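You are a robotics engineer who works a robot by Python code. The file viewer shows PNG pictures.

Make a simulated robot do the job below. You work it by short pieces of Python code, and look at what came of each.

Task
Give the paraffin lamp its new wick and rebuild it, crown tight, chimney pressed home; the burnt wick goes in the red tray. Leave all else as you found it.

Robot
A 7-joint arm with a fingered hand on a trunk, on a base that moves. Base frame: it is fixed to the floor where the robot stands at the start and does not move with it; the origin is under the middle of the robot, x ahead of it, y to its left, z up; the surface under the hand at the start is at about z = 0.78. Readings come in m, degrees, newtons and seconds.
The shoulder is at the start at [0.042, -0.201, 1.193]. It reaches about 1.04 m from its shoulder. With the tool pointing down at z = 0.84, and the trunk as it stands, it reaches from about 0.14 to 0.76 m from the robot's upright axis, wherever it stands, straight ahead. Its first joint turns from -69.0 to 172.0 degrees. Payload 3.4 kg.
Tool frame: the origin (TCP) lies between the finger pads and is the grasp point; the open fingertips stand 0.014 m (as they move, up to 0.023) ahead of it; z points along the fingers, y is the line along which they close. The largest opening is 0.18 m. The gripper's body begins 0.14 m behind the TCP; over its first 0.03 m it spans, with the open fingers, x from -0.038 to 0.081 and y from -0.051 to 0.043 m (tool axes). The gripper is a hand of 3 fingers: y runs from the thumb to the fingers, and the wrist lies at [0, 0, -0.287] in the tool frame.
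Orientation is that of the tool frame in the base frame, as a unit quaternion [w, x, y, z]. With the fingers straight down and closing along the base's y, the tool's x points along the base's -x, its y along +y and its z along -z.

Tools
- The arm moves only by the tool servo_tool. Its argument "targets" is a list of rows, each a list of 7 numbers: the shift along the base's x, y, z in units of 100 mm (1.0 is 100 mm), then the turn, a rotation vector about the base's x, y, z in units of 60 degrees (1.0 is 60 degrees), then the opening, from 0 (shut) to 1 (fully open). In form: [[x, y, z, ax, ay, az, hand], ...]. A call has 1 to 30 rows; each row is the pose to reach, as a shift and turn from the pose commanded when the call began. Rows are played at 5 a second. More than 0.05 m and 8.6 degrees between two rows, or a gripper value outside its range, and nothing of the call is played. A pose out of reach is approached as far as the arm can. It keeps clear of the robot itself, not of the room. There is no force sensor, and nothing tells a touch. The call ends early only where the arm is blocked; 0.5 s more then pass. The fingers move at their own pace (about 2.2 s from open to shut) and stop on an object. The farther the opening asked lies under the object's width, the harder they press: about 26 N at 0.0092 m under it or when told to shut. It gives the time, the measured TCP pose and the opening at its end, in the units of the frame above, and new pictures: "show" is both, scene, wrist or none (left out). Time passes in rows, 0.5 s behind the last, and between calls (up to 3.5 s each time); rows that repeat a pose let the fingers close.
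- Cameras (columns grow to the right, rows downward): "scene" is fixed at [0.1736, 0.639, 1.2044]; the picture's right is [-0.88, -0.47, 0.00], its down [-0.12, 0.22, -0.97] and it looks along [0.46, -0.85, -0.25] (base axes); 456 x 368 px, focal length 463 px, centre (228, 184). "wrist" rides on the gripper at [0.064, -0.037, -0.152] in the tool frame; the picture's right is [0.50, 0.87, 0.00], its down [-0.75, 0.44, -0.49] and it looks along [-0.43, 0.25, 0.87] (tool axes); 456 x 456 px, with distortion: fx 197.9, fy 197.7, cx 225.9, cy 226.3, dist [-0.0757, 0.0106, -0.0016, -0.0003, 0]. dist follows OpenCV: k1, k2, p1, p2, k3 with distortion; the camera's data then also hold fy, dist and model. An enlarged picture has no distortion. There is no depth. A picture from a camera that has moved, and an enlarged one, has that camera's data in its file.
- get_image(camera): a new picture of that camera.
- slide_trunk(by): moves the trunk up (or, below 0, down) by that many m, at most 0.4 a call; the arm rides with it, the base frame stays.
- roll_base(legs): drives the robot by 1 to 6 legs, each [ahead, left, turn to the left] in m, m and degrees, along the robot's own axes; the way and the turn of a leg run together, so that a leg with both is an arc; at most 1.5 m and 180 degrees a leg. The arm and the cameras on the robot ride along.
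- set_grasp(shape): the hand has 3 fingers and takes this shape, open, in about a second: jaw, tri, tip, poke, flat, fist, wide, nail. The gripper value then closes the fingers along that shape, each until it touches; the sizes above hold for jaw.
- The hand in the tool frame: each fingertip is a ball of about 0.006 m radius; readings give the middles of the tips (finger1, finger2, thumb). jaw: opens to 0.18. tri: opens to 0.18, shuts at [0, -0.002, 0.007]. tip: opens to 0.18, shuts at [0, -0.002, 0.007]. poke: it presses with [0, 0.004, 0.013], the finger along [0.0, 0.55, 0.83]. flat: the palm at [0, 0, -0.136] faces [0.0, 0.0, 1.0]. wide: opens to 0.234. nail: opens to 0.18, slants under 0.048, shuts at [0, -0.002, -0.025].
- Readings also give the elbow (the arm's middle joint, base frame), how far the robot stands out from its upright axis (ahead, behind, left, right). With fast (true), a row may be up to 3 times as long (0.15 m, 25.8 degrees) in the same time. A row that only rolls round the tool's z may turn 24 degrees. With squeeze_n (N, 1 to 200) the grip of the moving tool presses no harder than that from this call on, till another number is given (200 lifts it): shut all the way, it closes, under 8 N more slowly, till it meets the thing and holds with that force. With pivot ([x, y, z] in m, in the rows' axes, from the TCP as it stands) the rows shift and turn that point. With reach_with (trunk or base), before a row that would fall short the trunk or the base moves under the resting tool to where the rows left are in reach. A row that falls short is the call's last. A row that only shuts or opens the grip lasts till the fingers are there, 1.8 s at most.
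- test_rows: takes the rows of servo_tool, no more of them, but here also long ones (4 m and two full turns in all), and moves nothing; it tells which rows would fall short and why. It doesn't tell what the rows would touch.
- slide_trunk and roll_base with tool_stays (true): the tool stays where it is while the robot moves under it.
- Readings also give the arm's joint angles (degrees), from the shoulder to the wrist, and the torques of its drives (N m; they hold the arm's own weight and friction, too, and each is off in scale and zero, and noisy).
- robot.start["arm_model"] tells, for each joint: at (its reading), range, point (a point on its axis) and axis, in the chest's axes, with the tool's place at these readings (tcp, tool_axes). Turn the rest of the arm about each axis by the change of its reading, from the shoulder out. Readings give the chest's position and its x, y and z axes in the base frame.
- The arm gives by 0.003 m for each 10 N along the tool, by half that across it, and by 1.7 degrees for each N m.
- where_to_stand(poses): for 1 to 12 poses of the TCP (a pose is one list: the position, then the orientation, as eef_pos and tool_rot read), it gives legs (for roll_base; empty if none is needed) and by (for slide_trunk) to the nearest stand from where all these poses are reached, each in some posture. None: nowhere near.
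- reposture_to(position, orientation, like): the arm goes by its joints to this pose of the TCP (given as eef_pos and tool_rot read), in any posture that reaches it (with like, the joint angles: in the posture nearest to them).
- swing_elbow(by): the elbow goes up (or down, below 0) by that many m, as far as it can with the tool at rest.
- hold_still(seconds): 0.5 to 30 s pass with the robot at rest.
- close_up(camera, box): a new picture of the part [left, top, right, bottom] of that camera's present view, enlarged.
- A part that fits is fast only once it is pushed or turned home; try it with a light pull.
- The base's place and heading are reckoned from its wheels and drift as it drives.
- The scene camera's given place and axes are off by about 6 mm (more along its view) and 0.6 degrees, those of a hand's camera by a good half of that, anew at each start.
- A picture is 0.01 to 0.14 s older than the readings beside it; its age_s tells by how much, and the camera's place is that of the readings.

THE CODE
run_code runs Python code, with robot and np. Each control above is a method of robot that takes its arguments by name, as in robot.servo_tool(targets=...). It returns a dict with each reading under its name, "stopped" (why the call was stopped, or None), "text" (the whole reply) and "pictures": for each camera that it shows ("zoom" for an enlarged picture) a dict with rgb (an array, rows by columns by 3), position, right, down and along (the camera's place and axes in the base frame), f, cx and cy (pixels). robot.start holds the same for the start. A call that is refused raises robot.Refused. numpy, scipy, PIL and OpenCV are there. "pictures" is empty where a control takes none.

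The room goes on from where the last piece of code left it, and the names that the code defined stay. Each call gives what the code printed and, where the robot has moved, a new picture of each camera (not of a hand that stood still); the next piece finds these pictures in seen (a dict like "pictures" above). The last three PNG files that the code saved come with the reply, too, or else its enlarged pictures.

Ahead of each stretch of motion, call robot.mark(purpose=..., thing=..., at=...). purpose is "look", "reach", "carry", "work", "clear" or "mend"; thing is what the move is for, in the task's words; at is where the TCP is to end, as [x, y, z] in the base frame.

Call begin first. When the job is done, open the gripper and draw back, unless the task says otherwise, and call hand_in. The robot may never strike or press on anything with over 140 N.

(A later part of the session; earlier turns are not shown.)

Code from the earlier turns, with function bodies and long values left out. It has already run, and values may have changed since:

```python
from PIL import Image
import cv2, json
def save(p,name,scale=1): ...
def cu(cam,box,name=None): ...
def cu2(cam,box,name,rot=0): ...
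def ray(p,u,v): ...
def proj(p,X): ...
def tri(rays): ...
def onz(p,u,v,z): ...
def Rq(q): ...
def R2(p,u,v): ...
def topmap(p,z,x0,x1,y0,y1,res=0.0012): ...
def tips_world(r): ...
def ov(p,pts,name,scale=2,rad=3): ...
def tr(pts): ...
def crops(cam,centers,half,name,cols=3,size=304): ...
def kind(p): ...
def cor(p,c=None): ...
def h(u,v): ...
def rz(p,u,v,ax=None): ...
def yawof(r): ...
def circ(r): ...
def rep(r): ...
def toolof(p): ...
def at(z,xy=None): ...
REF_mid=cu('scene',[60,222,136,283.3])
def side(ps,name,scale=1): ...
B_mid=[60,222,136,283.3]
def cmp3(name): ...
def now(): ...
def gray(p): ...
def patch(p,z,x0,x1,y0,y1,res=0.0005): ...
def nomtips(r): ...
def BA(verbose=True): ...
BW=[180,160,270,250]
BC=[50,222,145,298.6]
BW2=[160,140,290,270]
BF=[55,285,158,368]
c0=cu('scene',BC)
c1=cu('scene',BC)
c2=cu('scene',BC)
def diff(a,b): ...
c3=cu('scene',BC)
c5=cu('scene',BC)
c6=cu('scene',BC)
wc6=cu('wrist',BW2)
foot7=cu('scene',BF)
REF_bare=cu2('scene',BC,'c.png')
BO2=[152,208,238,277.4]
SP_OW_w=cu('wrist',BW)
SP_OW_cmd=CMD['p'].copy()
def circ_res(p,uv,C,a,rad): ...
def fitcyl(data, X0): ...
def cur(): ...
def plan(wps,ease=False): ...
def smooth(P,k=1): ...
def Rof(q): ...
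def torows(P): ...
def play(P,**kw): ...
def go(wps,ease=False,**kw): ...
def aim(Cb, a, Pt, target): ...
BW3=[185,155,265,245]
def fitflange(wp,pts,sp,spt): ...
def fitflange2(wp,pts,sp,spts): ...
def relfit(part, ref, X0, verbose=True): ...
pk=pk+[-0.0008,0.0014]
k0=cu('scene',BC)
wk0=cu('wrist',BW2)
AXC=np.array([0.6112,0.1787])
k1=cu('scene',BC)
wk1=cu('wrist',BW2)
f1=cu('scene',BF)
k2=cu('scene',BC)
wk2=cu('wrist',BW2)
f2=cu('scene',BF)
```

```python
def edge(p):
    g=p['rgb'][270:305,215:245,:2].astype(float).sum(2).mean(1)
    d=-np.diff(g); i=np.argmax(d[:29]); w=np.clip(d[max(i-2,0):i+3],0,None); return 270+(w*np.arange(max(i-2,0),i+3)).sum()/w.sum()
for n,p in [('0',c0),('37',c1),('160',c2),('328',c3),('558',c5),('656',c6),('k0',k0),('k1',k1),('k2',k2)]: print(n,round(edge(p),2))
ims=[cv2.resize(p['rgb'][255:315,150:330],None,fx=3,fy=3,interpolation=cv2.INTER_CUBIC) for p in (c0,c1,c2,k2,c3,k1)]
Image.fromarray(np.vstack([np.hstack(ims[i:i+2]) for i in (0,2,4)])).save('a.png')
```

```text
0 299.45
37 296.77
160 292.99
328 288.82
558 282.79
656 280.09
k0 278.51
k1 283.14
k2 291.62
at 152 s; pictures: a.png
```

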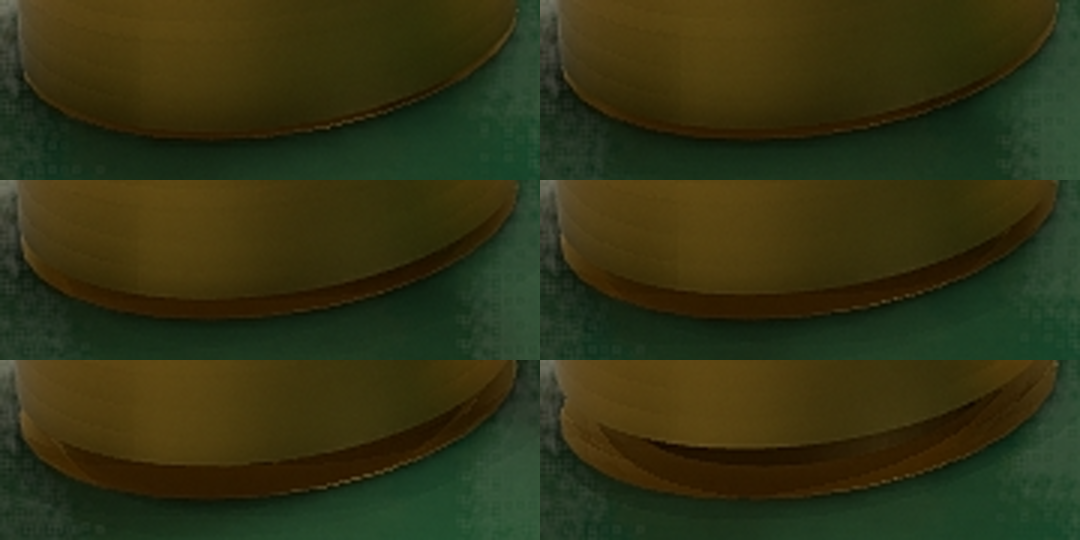

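```python
r=go([(None,None,0.43,1)])
r=play(plan([(at(0.9595,AXC),245,None,12)]))
AXC=np.array([0.6114,0.1787])
r=go([(at(0.9595,AXC),None,0.37,1),(None,None,0.0,1)])
r=play(plan([(at(0.9555,AXC),48,None,15)]))
k3=cu('scene',BC); wk3=cu('wrist',BW2); f3=cu('scene',BF); print(edge(k3))
r=play(plan([(at(0.9545,AXC),24,None,5)]))
k4=cu('scene',BC); wk4=cu('wrist',BW2); f4=cu('scene',BF); print(edge(k4))
side([k3,k4],'a.png',1.5); side([wk3,wk4],'b.png',1.5); side([diff(f2,f3),f4,diff(f3,f4)],'c.png')
```

```text
t 153.3 stop None pos [0.6123, 0.1804, 0.9608] cmd [0.6112 0.1787 0.9595] yaw -25.0/-25.0 tilt [-0.31  0.19] w 0.0767
 tips [[0.0392, 0.0216, 0.0072], [-0.0378, 0.0219, 0.0075], [-0.0009, -0.0447, 0.0064]] circle (array([0.6116, 0.1804]), np.float64(0.03838620645210368), array([0.9539, 0.9531, 0.9544]))
 q [91.9, -8.7, -95.5, 40.7, -85.3, 86.7, 164.2] tau [24.17, -0.11, 6.51, 0.11, 0.78, -0.08, 0.02] chest [0.0127, -0.0023, 1.2688] base [-0.0008, -0.001, 0.2]
t 156.3 stop None pos [0.612, 0.1801, 0.9611] cmd [0.6112 0.1787 0.9595] yaw -114.9/245.0 tilt [-0.28  0.23] w 0.0767
 tips [[0.0392, 0.0216, 0.0072], [-0.0378, 0.0219, 0.0075], [-0.0009, -0.0447, 0.0064]] circle (array([0.6119, 0.1808]), np.float64(0.038384442634461925), array([0.9538, 0.9534, 0.955 ]))
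 q [91.1, -8.5, -93.4, 40.9, -87.6, 87.6, -105.6] tau [24.09, -1.03, 6.4, -0.19, 0.91, -0.04, 0.0] chest [0.0127, -0.002, 1.2688] base [-0.0008, -0.001, 0.2]
t 158.1 stop None pos [0.6107, 0.1795, 0.9603] cmd [0.6114 0.1787 0.9595] yaw -114.9/245.0 tilt [-0.22  0.13] w 0.0541
 tips [[0.0288, 0.0173, 0.0074], [-0.0268, 0.0151, 0.007], [-0.0004, -0.0311, 0.0062]] circle (array([0.612 , 0.1807]), np.float64(0.025855581423301313), array([0.9528, 0.9532, 0.9542]))
 q [91.0, -8.5, -93.4, 41.1, -87.7, 87.5, -105.4] tau [26.77, 1.15, 7.12, -0.04, 0.4, -0.5, 0.09] chest [0.0126, -0.0021, 1.2687] base [-0.0008, -0.001, 0.2]
t 161.7 stop None pos [0.6133, 0.1791, 0.9582] cmd [0.6114 0.1787 0.9555] yaw 47.9/48.0 tilt [0. 0.] w 0.0542
 tips [[0.0273, 0.017, 0.0067], [-0.0276, 0.0163, 0.0072], [-0.0004, -0.0311, 0.0062]] circle (array([0.6128, 0.1795]), np.float64(0.025767881379211953), array([0.9515, 0.951 , 0.952 ]))
 q [91.4, -8.6, -94.7, 40.7, -86.6, 86.7, 91.4] tau [22.13, -1.18, 5.42, 0.47, 1.04, 0.75, 0.15] chest [0.0129, -0.0019, 1.2688] base [-0.0008, -0.001, 0.2]
297.07398568019096
t 163.2 stop None pos [0.6135, 0.1788, 0.9578] cmd [0.6114 0.1787 0.9545] yaw 24.2/24.0 tilt [0.11 0.02] w 0.0541
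 tips [[0.0294, 0.0168, 0.0064], [-0.0272, 0.0167, 0.0055], [-0.0004, -0.0311, 0.0062]] circle (array([0.612 , 0.1794]), np.float64(0.026305028741836885), array([0.9513, 0.9523, 0.9516]))
 q [91.4, -8.7, -94.9, 40.6, -86.5, 86.6, 114.9] tau [21.33, -1.42, 5.25, 0.19, 1.0, 0.71, 0.36] chest [0.0125, -0.0019, 1.2688] base [-0.0008, -0.001, 0.2]
299.3852534562212
at 163 s; pictures: scene, wrist, a.png, b.png, c.png
```

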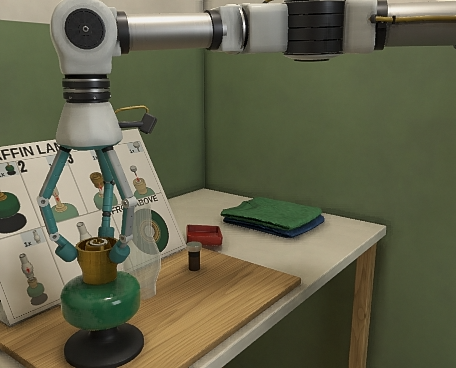

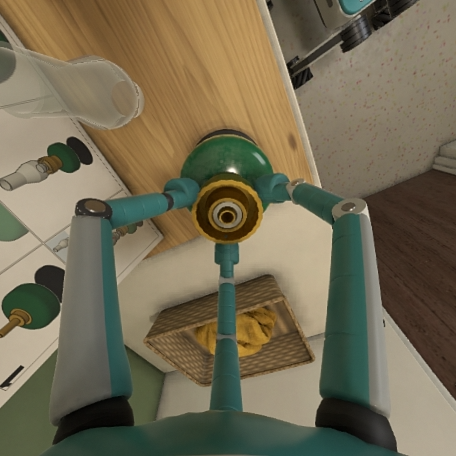

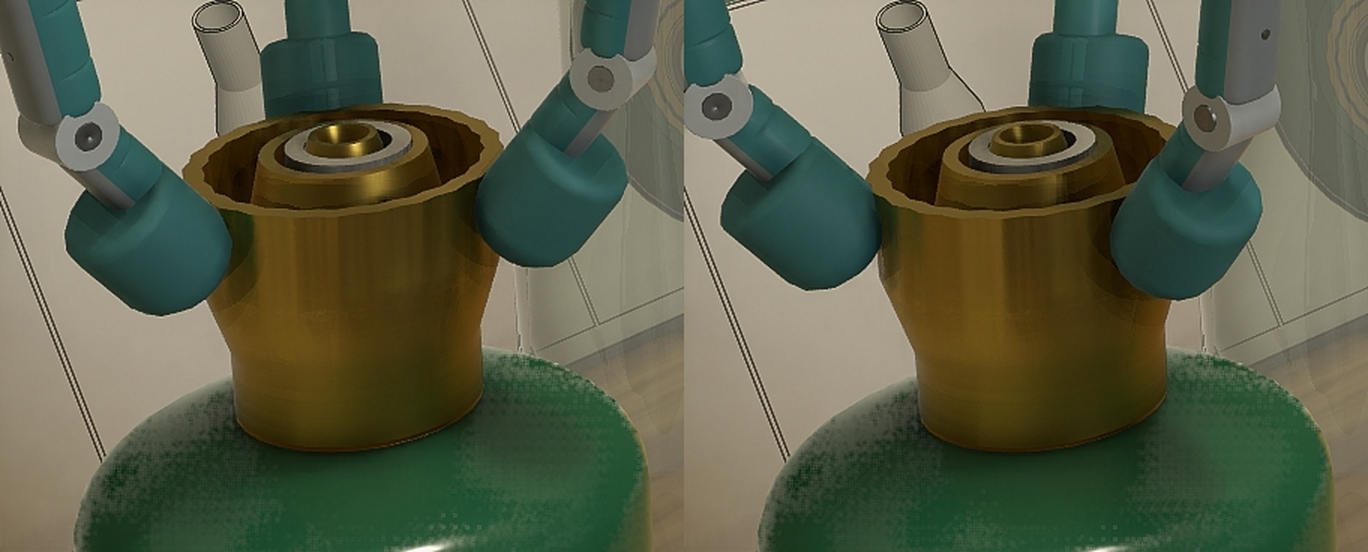

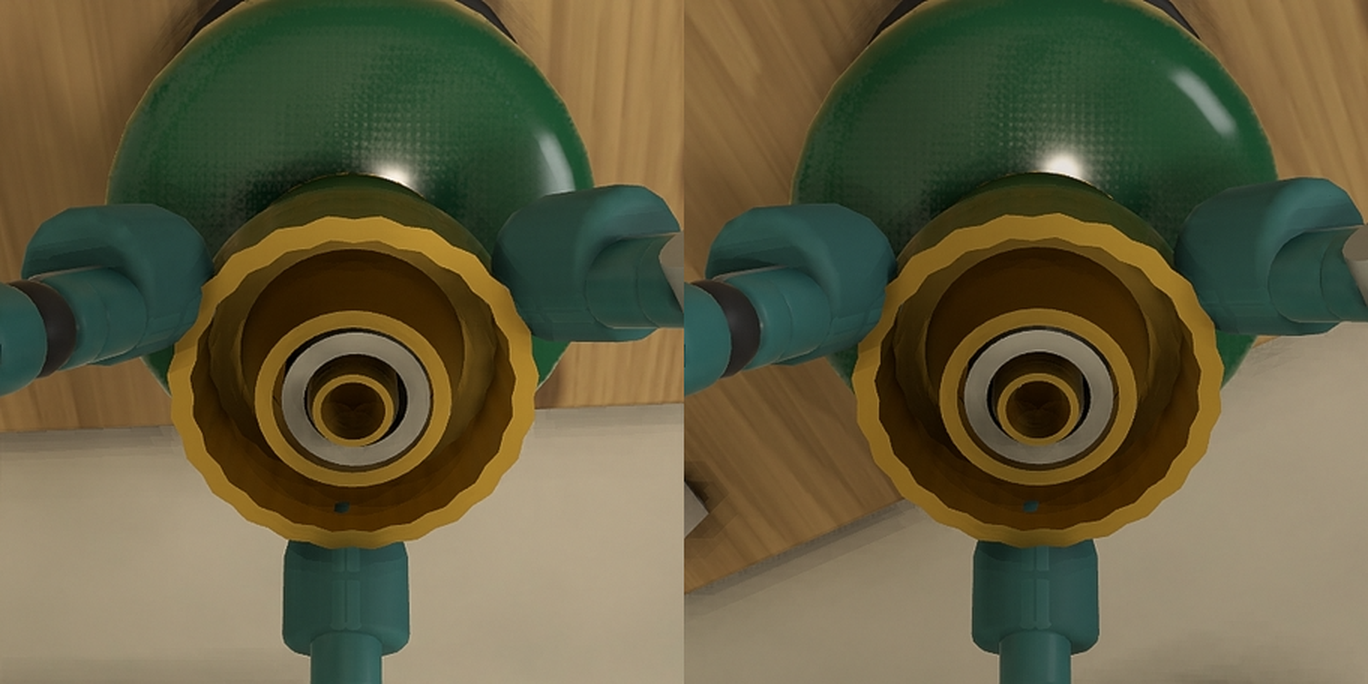

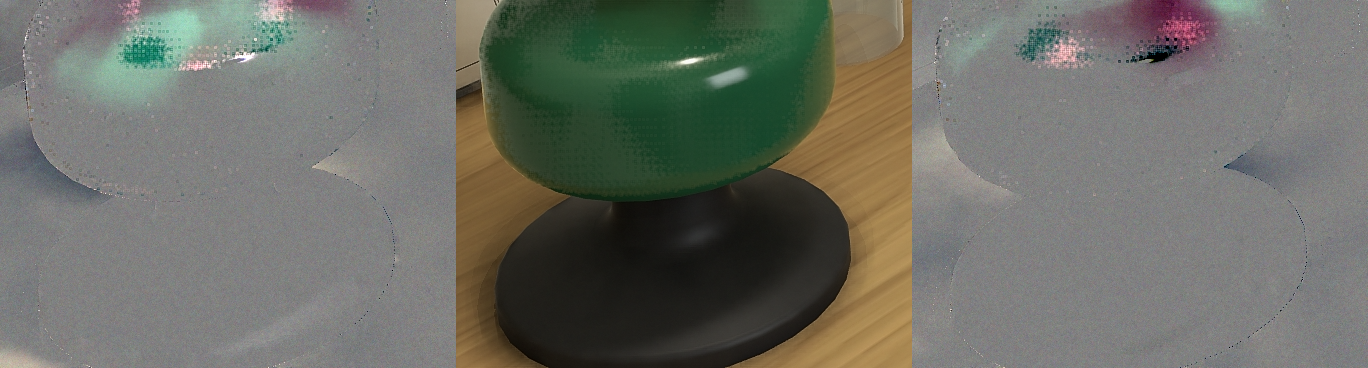

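```python
r=play(plan([(None,15,None,3)]))
k5=cu('scene',BC); wk5=cu('wrist',BW2); f5=cu('scene',BF); print(edge(k5))
side([k4,k5],'a.png',1.5); side([wk4,wk5],'b.png',1.5); side([f4,f5,diff(f4,f5)],'c.png')
```

```text
t 164.4 stop None pos [0.6125, 0.1781, 0.9574] cmd [0.6114 0.1787 0.9545] yaw 15.9/15.0 tilt [ 0.37 -0.18] w 0.0545
 tips [[0.0311, 0.0143, 0.006], [-0.0251, 0.0184, 0.0062], [-0.0004, -0.0311, 0.0062]] circle (array([0.6105, 0.1785]), np.float64(0.02612921755492855), array([0.9512, 0.9512, 0.9514]))
 q [91.5, -8.3, -95.1, 41.5, -86.6, 86.4, 123.9] tau [21.68, -1.36, 5.78, 0.64, 1.55, 0.53, 0.65] chest [0.0129, -0.0023, 1.2688] base [-0.0008, -0.001, 0.2]
296.14769975786925
at 164 s; pictures: scene, wrist, a.png, b.png, c.png
```

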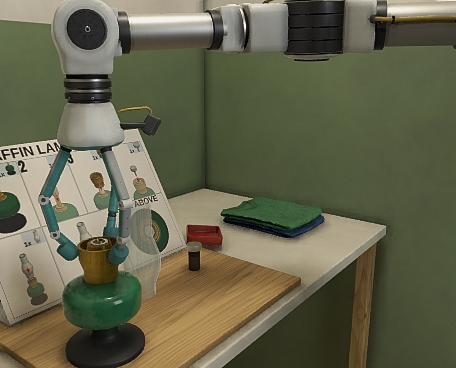

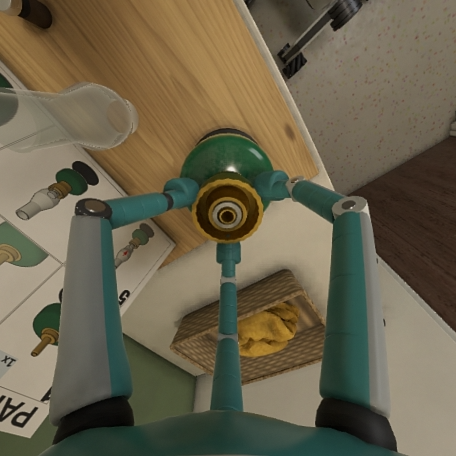

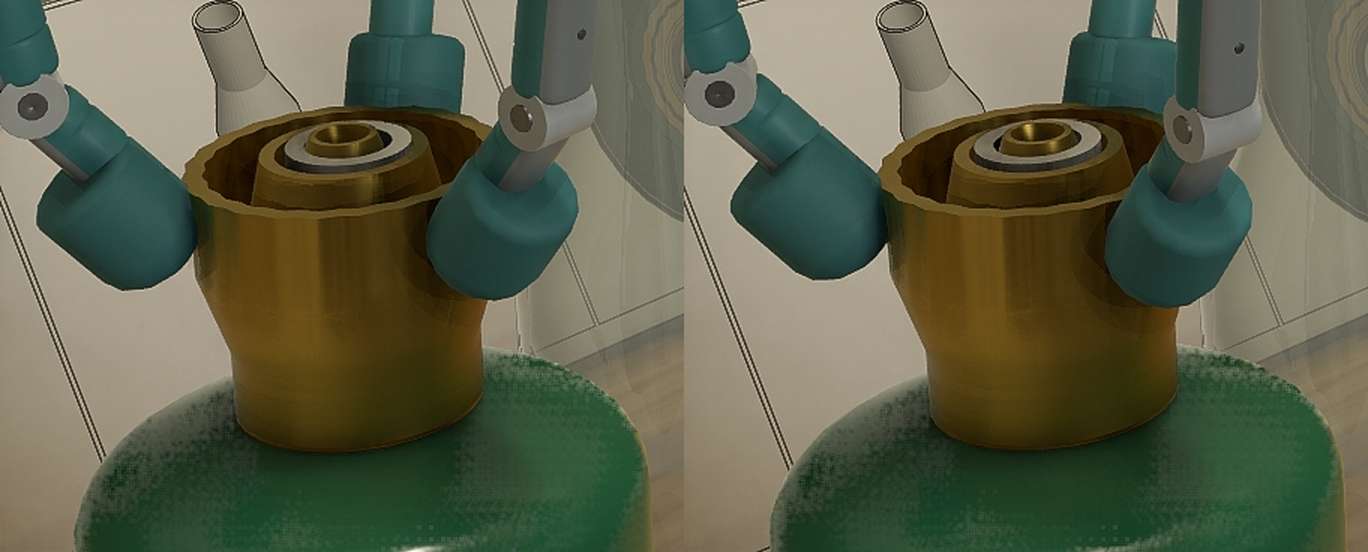

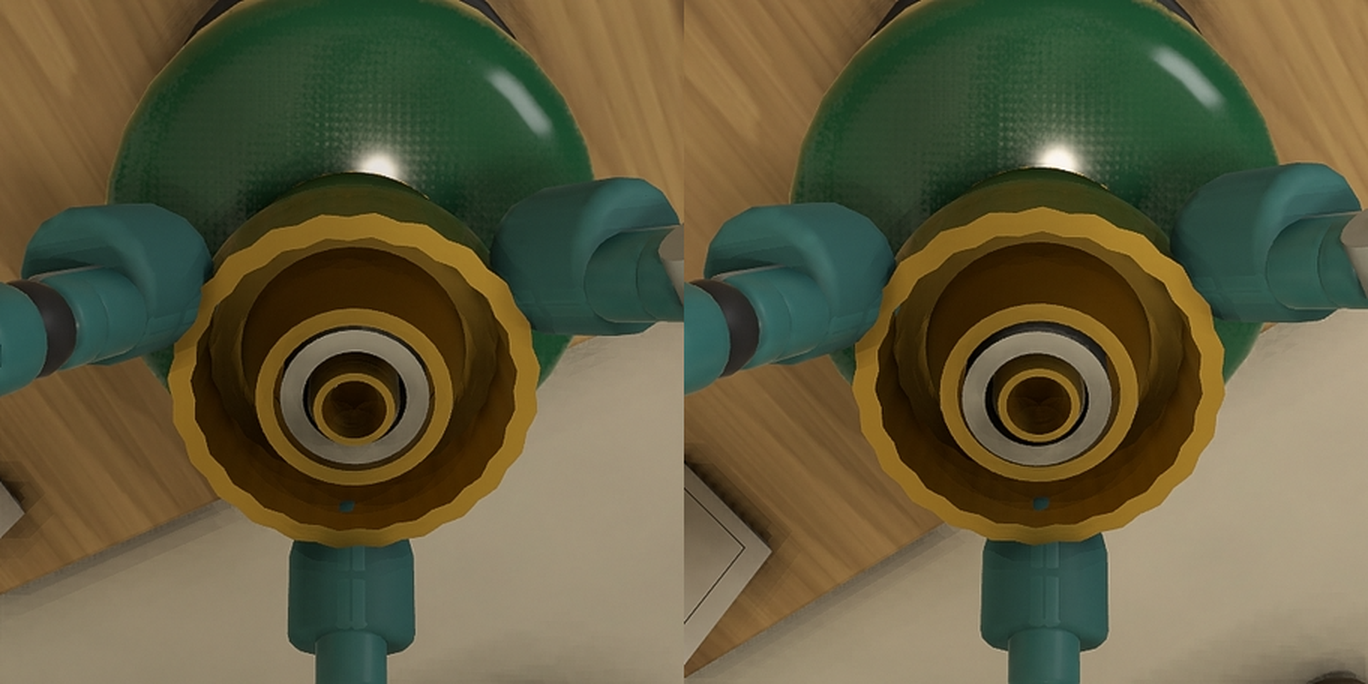

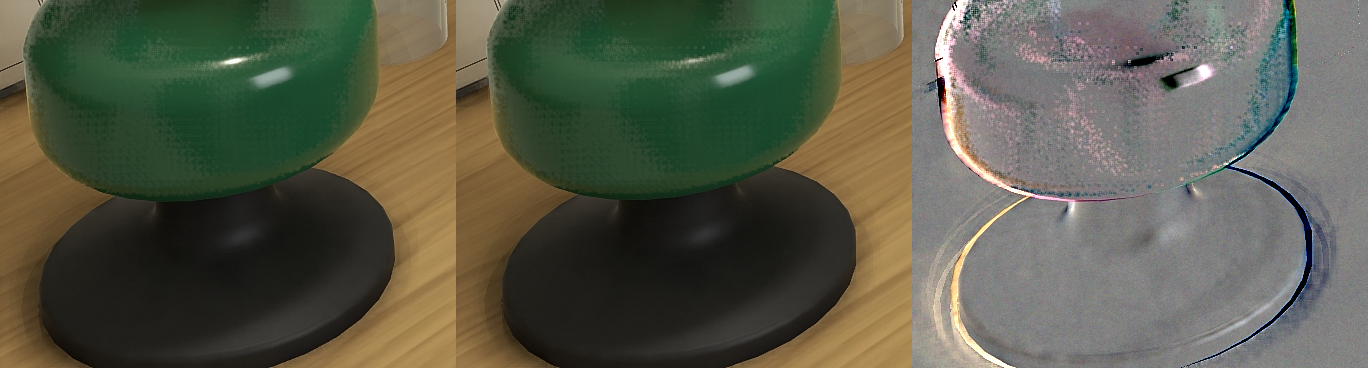

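```python
robot.mark(purpose='clear',thing='crown',at=at(1.0,AXC))
r=go([(at(0.957,AXC),16,0.43,1),(None,None,0.43,1)])
Pn,Rn=now()
sa=cu2('scene',BC,'a.png'); wc=cu2('wrist',BW2,'b.png')
```

```text
t 165.5 stop None pos [0.6101, 0.1794, 0.9578] cmd [0.6114 0.1787 0.957 ] yaw 15.7/16.0 tilt [-0.29 -0.39] w 0.0763
 tips [[0.038, 0.0209, 0.0069], [-0.0376, 0.0235, 0.0065], [-0.0002, -0.0447, 0.007]] circle (array([0.6108, 0.179 ]), np.float64(0.038147197742396693), array([0.9511, 0.9509, 0.951 ]))
 q [91.5, -8.7, -95.0, 40.9, -86.3, 87.0, 123.7] tau [24.21, -1.42, 6.42, -0.27, 0.77, -0.03, 0.01] chest [0.0126, -0.0022, 1.2688] base [-0.0008, -0.001, 0.2]
TCP [0.6098 0.1789 0.9583] rot [-0.2581  0.2334 -0.2516] cmd [0.6114 0.1787 0.957 ]
at 165 s; pictures: scene, wrist, a.png, b.png
```

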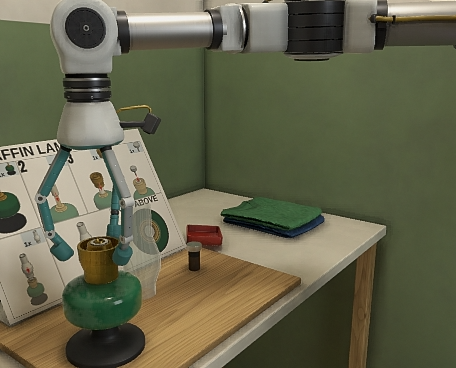

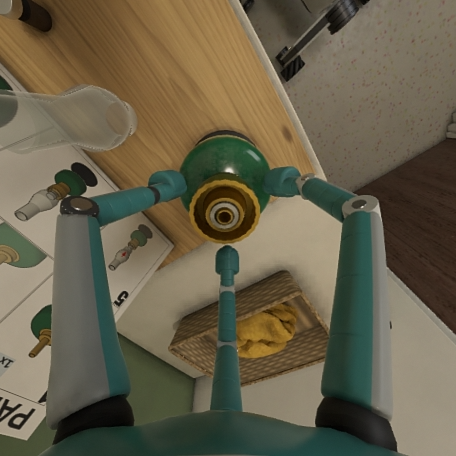

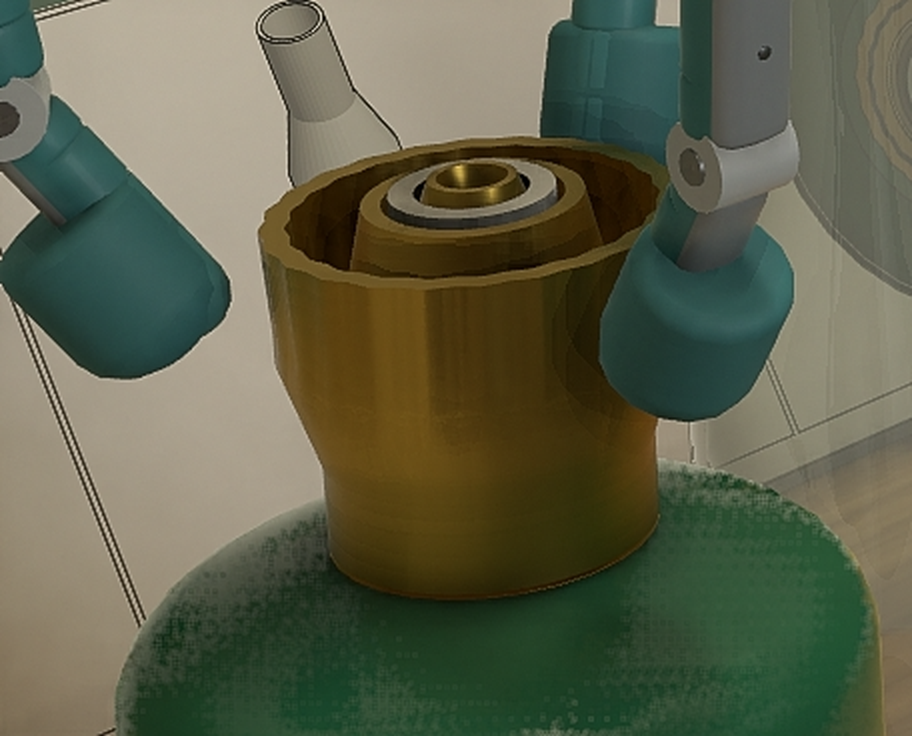

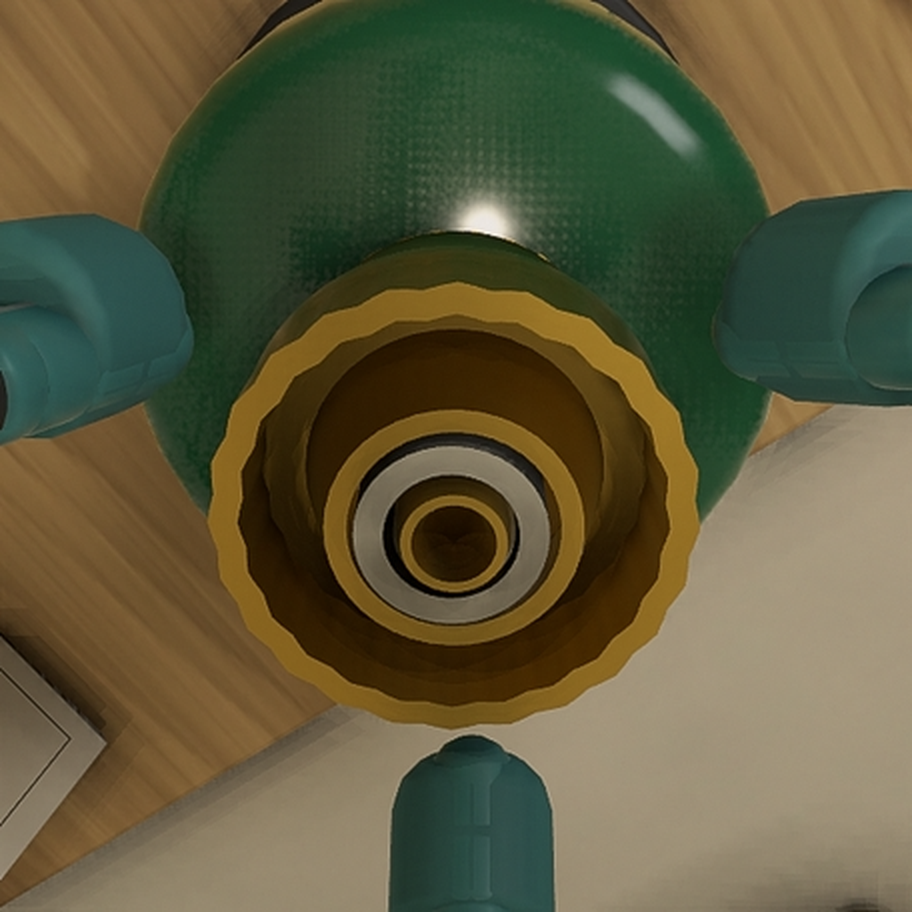

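```python
X,e=tri([R2(cor(wc),453,543),R2(cor(sa),472,177)]); print(X,e)
print('scene on z: before',onz(cor(REF_bare),*h(457,178),0.9652),'now',onz(cor(sa),*h(472,177),0.9652))
REF_crown=sa
r=go([(at(0.995,AXC),None,None,2)])
SPG=SP_OW_cmd[:2].copy()
side([SP_OW_w],'c.png',2)
robot.mark(purpose='reach',thing='flame spreader',at=at(0.8495,SPG))
P=plan([(at(1.012,[0.60,0.15]),19,0.38,1),(at(1.005,[0.585,0.02]),25,0.3,4),(at(0.945,[0.625,-0.105]),30,0.27,4),(at(0.895,SPG),None,None,2),(at(0.8495,SPG),None,None,4)])
r=play(smooth(P,1))
Pn,Rn=now()
sa=cu2('scene',BO2,'a.png'); wc=cu2('wrist',BW,'b.png')
```

```text
[0.6097 0.1778 0.9657] [7.889659664172084e-05, 7.889659664169484e-05]
scene on z: before [0.6123 0.1782 0.9652] now [0.6107 0.1768 0.9652]
t 166.5 stop None pos [0.6097, 0.1798, 0.9948] cmd [0.6114 0.1787 0.995 ] yaw 15.7/16.0 tilt [-0.2  -0.26] w 0.0774
 tips [[0.0387, 0.022, 0.007], [-0.0381, 0.0232, 0.0071], [-0.0002, -0.0447, 0.007]] circle (array([0.6098, 0.1797]), np.float64(0.03860826797668915), array([0.9879, 0.9874, 0.988 ]))
 q [94.4, -8.8, -93.7, 40.9, -85.1, 89.7, 123.7] tau [24.87, -0.45, 6.66, -0.44, 0.92, 0.0, -0.01] chest [0.0127, -0.0022, 1.2687] base [-0.0008, -0.001, 0.2]
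t 170.2 stop None pos [0.6399, -0.1198, 0.8507] cmd [ 0.6395 -0.1188  0.8495] yaw 30.1/30.0 tilt [-0.14  0.08] w 0.0472
 tips [[0.0256, 0.0146, 0.0077], [-0.0262, 0.0144, 0.0068], [-0.0002, -0.0316, 0.0078]] circle (array([ 0.6407, -0.1208]), np.float64(0.024325590849557634), array([0.8431, 0.8439, 0.8428]))
 q [85.1, 27.7, -98.6, 64.5, -90.5, 77.2, 97.2] tau [23.76, -0.15, 8.38, 0.4, 0.86, 0.02, 0.05] chest [0.0129, -0.0041, 1.2657] base [-0.0008, -0.001, 0.2]
TCP [ 0.6398 -0.1198  0.8502] rot [-0.0948  0.1918  0.017 ] cmd [ 0.6395 -0.1188  0.8495]
at 170 s; pictures: scene, wrist, c.png, a.png, b.png
```

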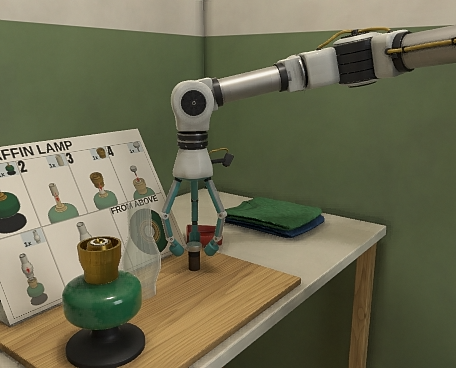

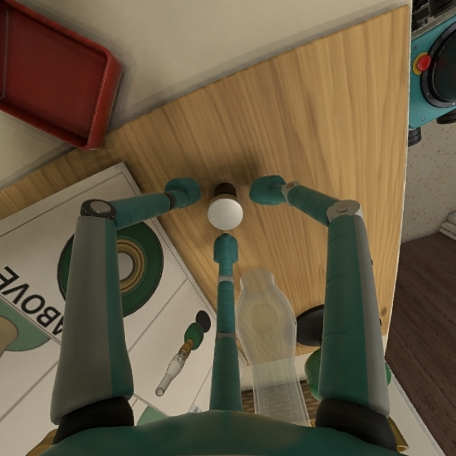

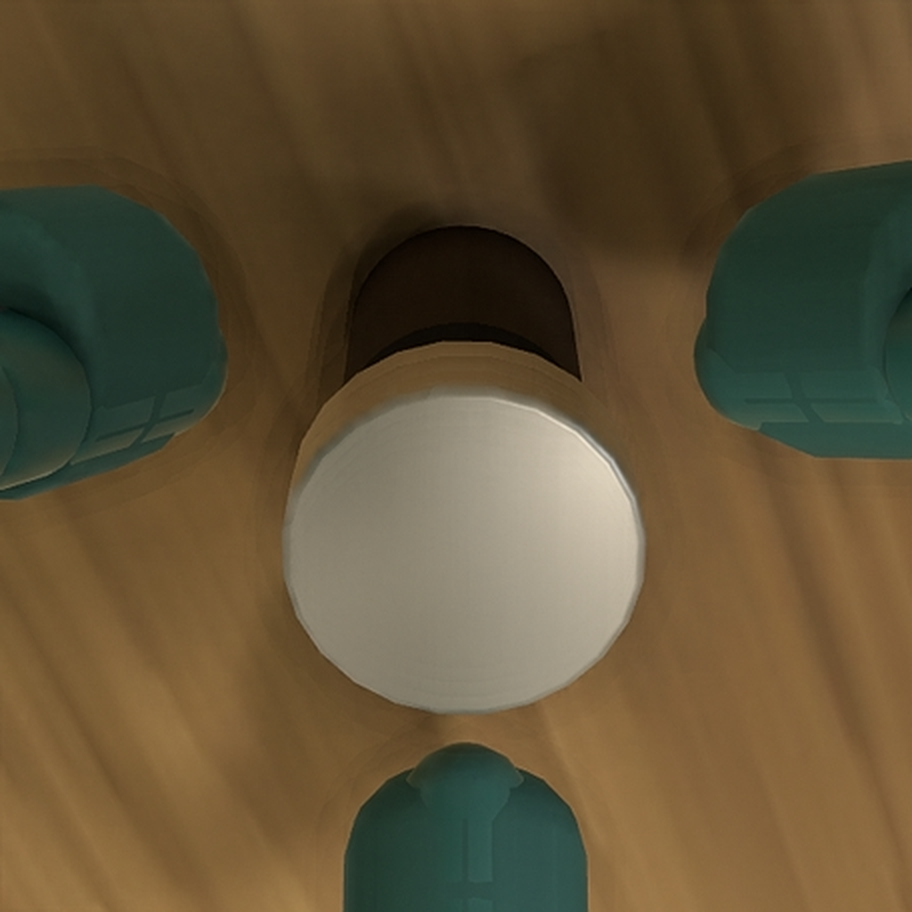

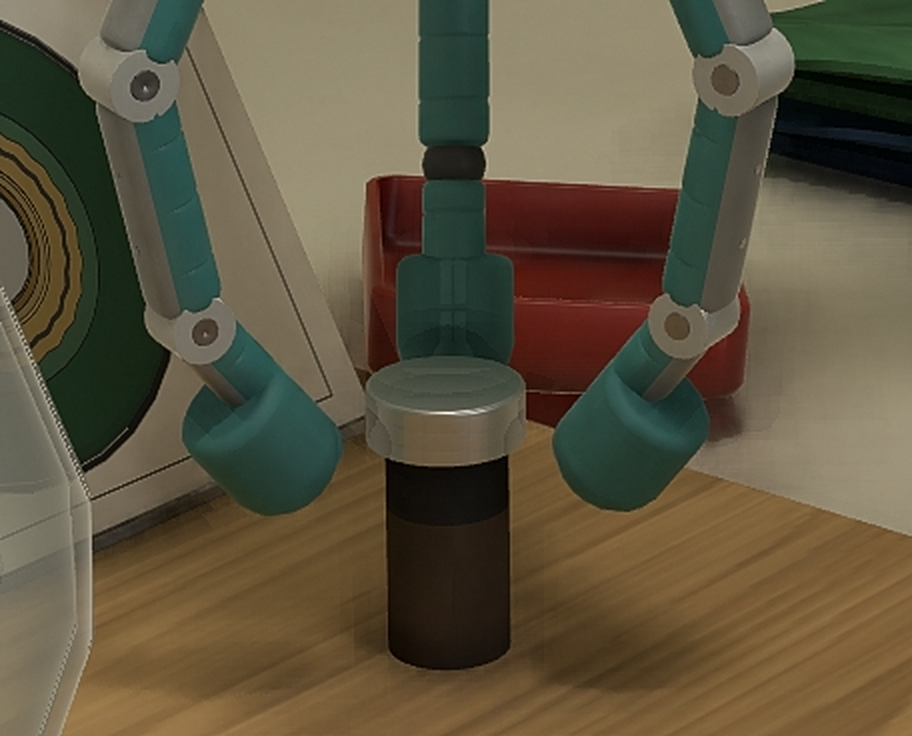

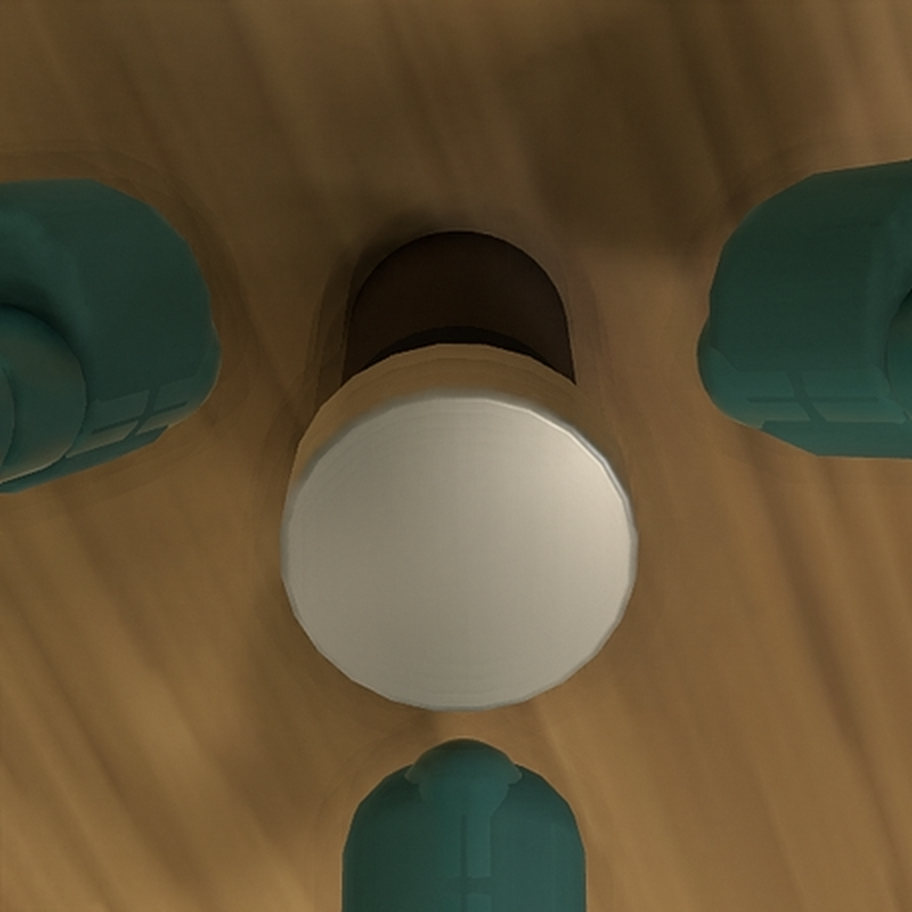

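```python
r=go([(None,None,0.0,1)],squeeze_n=10)
AXC=np.array([0.6102,0.1774])
robot.mark(purpose='carry',thing='flame spreader',at=at(0.984,AXC))
P=plan([(at(0.86,SPG),None,None,2),(at(0.90,SPG),None,None,3),(at(0.97,[0.62,-0.10]),None,None,3),(at(1.035,[0.59,0.01]),None,None,4),(at(1.05,[0.606,0.16]),None,None,4),(at(1.046,AXC),None,None,2),(at(1.036,AXC),None,None,2)])
r=play(smooth(P,1))
Pn,Rn=now()
BS=[52,183,140,254]
sa=cu2('scene',BS,'a.png'); wc=cu2('wrist',BW3,'b.png'); side([cu('scene',BO2)],'c.png')
```

```text
t 171.9 stop None pos [0.6399, -0.1191, 0.8512] cmd [ 0.6395 -0.1188  0.8495] yaw 30.3/30.0 tilt [-0.14  0.08] w 0.0253
 tips [[0.0172, 0.0104, 0.007], [-0.0162, 0.0093, 0.0059], [-0.0003, -0.017, 0.0074]] circle (array([ 0.6384, -0.1181]), np.float64(0.012634689639591723), array([0.8442, 0.8453, 0.8438]))
 q [85.1, 27.6, -98.5, 64.4, -90.4, 77.3, 97.1] tau [23.88, -0.77, 8.21, 0.35, 0.75, -0.08, 0.02] chest [0.0128, -0.0041, 1.2657] base [-0.0008, -0.001, 0.2]
t 176.4 stop None pos [0.6096, 0.1771, 1.0381] cmd [0.6102 0.1774 1.036 ] yaw 30.3/30.0 tilt [-0.06  0.22] w 0.0258
 tips [[0.0172, 0.0104, 0.007], [-0.0166, 0.0117, 0.0066], [-0.0003, -0.017, 0.0074]] circle (array([0.6086, 0.179 ]), np.float64(0.013125311892554439), array([1.0311, 1.0316, 1.0306]))
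 q [98.0, -8.2, -93.2, 41.2, -82.7, 92.1, 109.2] tau [23.87, 1.28, 6.25, -0.23, 0.72, -0.13, 0.07] chest [0.0121, -0.0012, 1.2688] base [-0.0008, -0.0011, 0.2]
TCP [0.6099 0.1771 1.0371] rot [0.1629 0.0167 0.1541] cmd [0.6102 0.1774 1.036 ]
at 176 s; pictures: scene, wrist, a.png, b.png, c.png
```

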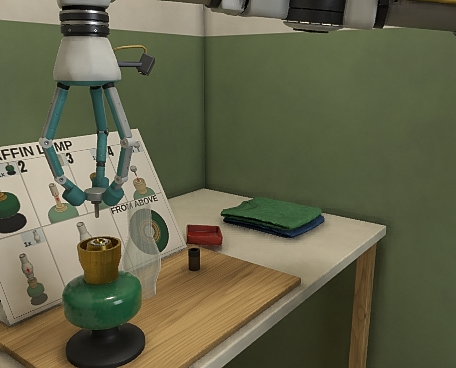

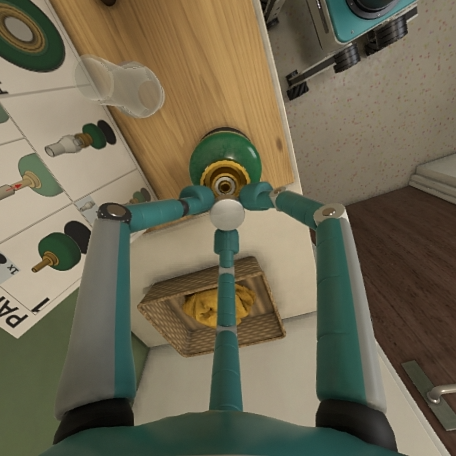

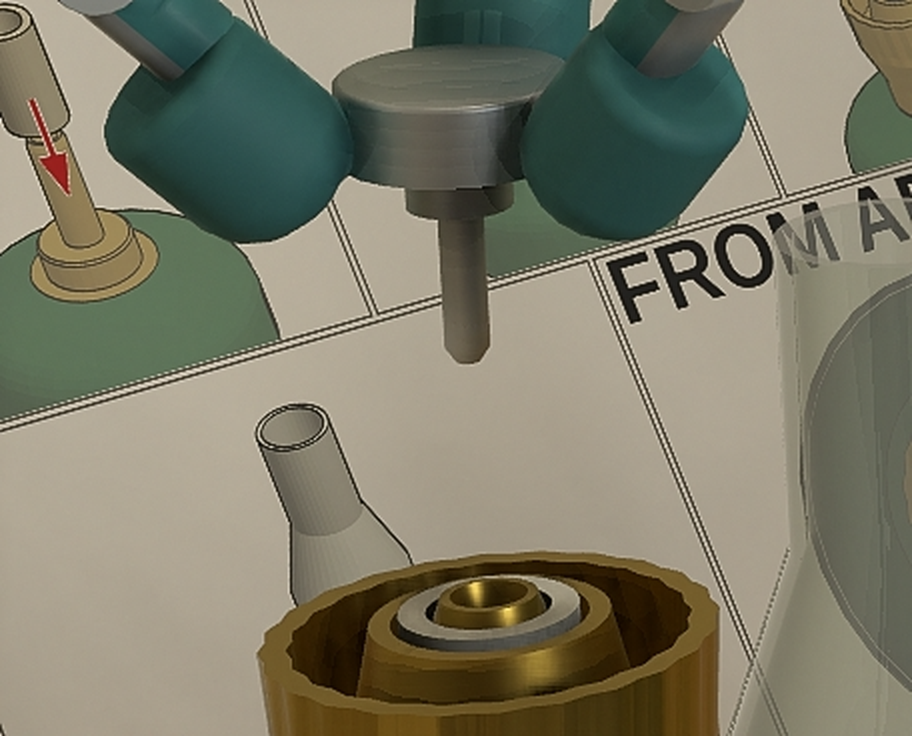

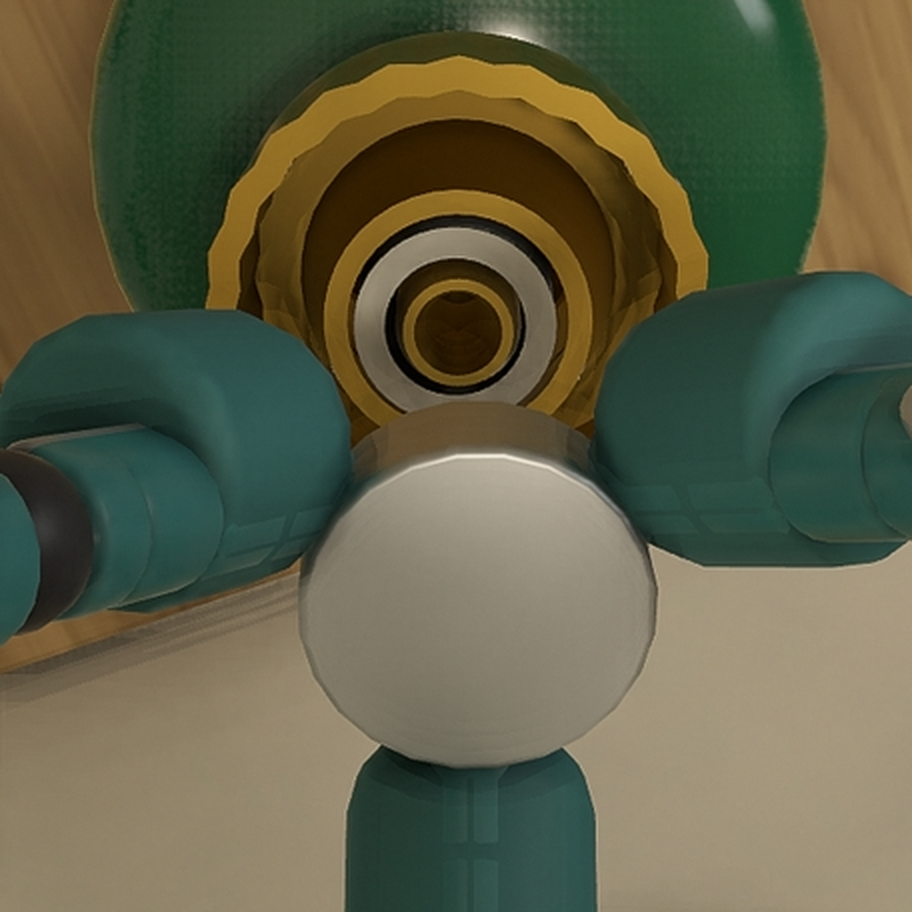

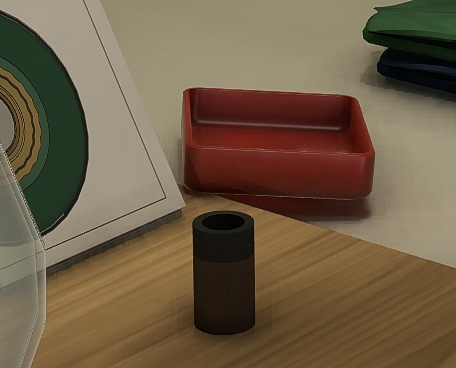

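```python
Xh,e=tri([R2(cor(wc),478,612),R2(cor(sa),452,77)]); print('head',Xh,e)
Xt,e=tri([R2(cor(wc),458,332),R2(cor(sa),489,594)]); print('tube',Xt,e)
print([rz(sa,*h(*q),ax=Xt[:2]) for q in [(452,77),(459.5,205),(466,363),(489,594)]])
d=(Xt-Xh)[:2]; print(d); assert np.linalg.norm(d)<0.004
ps=AXC+d*0.85
r=play(smooth(plan([(at(1.012,ps),None,None,3),(at(1.0,ps),None,None,3)])))
BS2=[52,203,140,274]
sa=cu2('scene',BS2,'a.png'); wc=cu2('wrist',BW3,'b.png')
```

```text
head [0.609  0.1784 1.0383] [0.0004097476403128516, 0.0004097476403128798]
tube [0.61   0.1771 0.9655] [0.00033169409988383406, 0.0003316940998838473]
[(-0.0006, 1.0381), (-0.0008, 1.0205), (-0.0013, 0.9985), (-0.0003, 0.9656)]
[ 0.001  -0.0013]
t 178.1 stop None pos [0.6114, 0.175, 1.0009] cmd [0.611  0.1763 1.    ] yaw 30.3/30.0 tilt [-0.06  0.22] w 0.0266
 tips [[0.0157, 0.0106, 0.0071], [-0.0166, 0.0117, 0.0066], [-0.0003, -0.017, 0.0074]] circle (array([0.6112, 0.1769]), np.float64(0.012715950086523398), array([0.9938, 0.9944, 0.9934]))
 q [95.2, -7.9, -94.4, 42.1, -83.9, 89.3, 109.6] tau [24.08, -0.36, 6.57, -0.02, 0.73, -0.2, 0.05] chest [0.0121, -0.0014, 1.2688] base [-0.0008, -0.001, 0.2]
at 178 s; pictures: scene, wrist, a.png, b.png
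```

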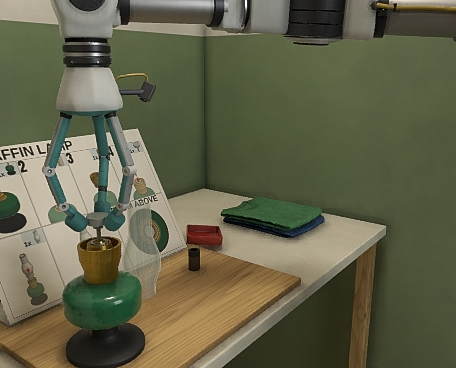

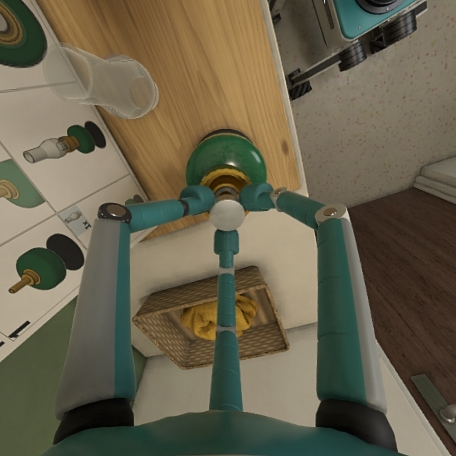

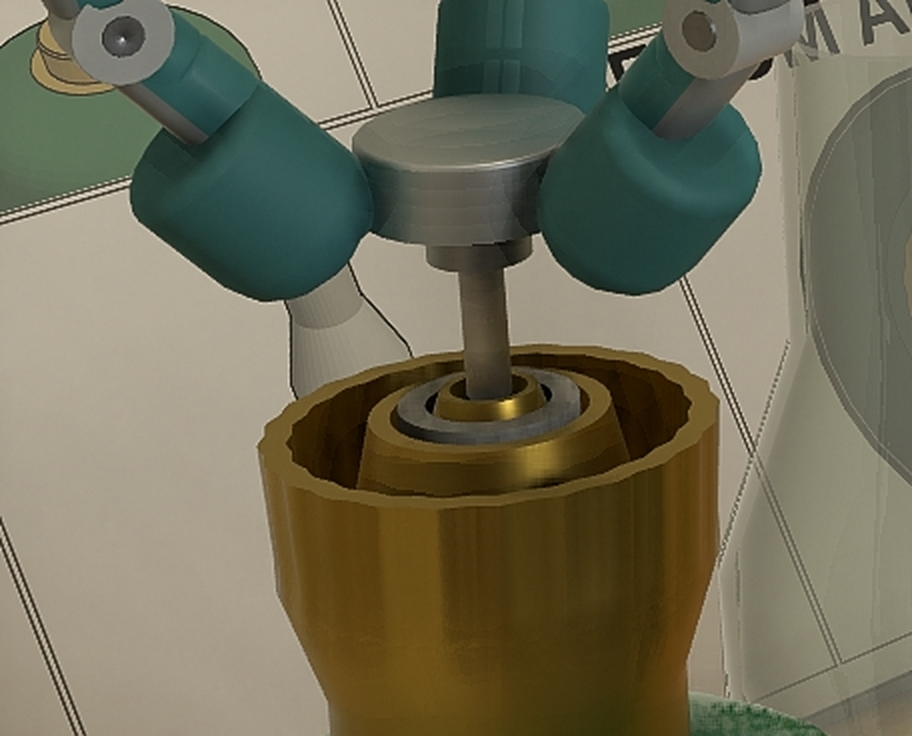

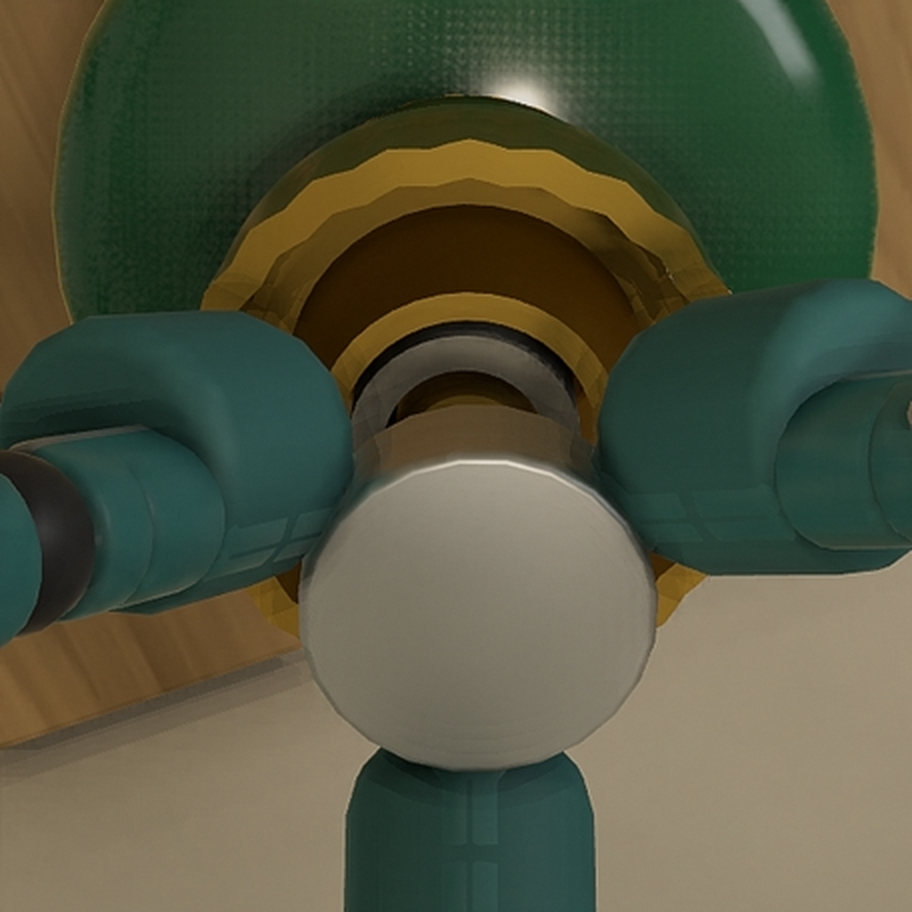

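```python
ps=ps+[0.0002,-0.0002]
r=go([(at(0.986,ps),None,None,3),(at(0.9808,ps),None,None,2)])
s0=cu('scene',B_mid)
r=go([(None,None,0.28,1)])
s1_=cu('scene',B_mid); side([REF_mid,s0,s1_],'a.png'); wc=cu2('wrist',BW,'b.png')
```

```text
t 179.6 stop None pos [0.6134, 0.1754, 0.9824] cmd [0.6112 0.1761 0.9808] yaw 30.2/30.0 tilt [0.08 0.14] w 0.0259
 tips [[0.017, 0.0104, 0.0069], [-0.0167, 0.0112, 0.0065], [-0.0003, -0.017, 0.0074]] circle (array([0.6125, 0.1772]), np.float64(0.013010017667817573), array([0.9755, 0.976 , 0.975 ]))
 q [93.7, -7.9, -95.1, 41.9, -84.6, 88.0, 109.4] tau [24.22, -0.51, 6.43, -0.2, 0.64, -0.1, 0.03] chest [0.012, -0.0014, 1.2688] base [-0.0008, -0.001, 0.2]
t 181.0 stop None pos [0.6135, 0.1754, 0.9825] cmd [0.6112 0.1761 0.9808] yaw 30.2/30.0 tilt [0.08 0.14] w 0.0503
 tips [[0.0263, 0.0158, 0.0074], [-0.0267, 0.0154, 0.0065], [-0.0001, -0.0303, 0.0069]] circle (array([0.6134, 0.1757]), np.float64(0.024599693606953743), array([0.9751, 0.9761, 0.9756]))
 q [93.7, -7.9, -95.1, 41.9, -84.6, 88.0, 109.4] tau [24.53, -0.46, 6.59, -0.22, 0.72, -0.07, 0.03] chest [0.0121, -0.0014, 1.2688] base [-0.0008, -0.001, 0.2]
at 181 s; pictures: scene, wrist, a.png, b.png
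```

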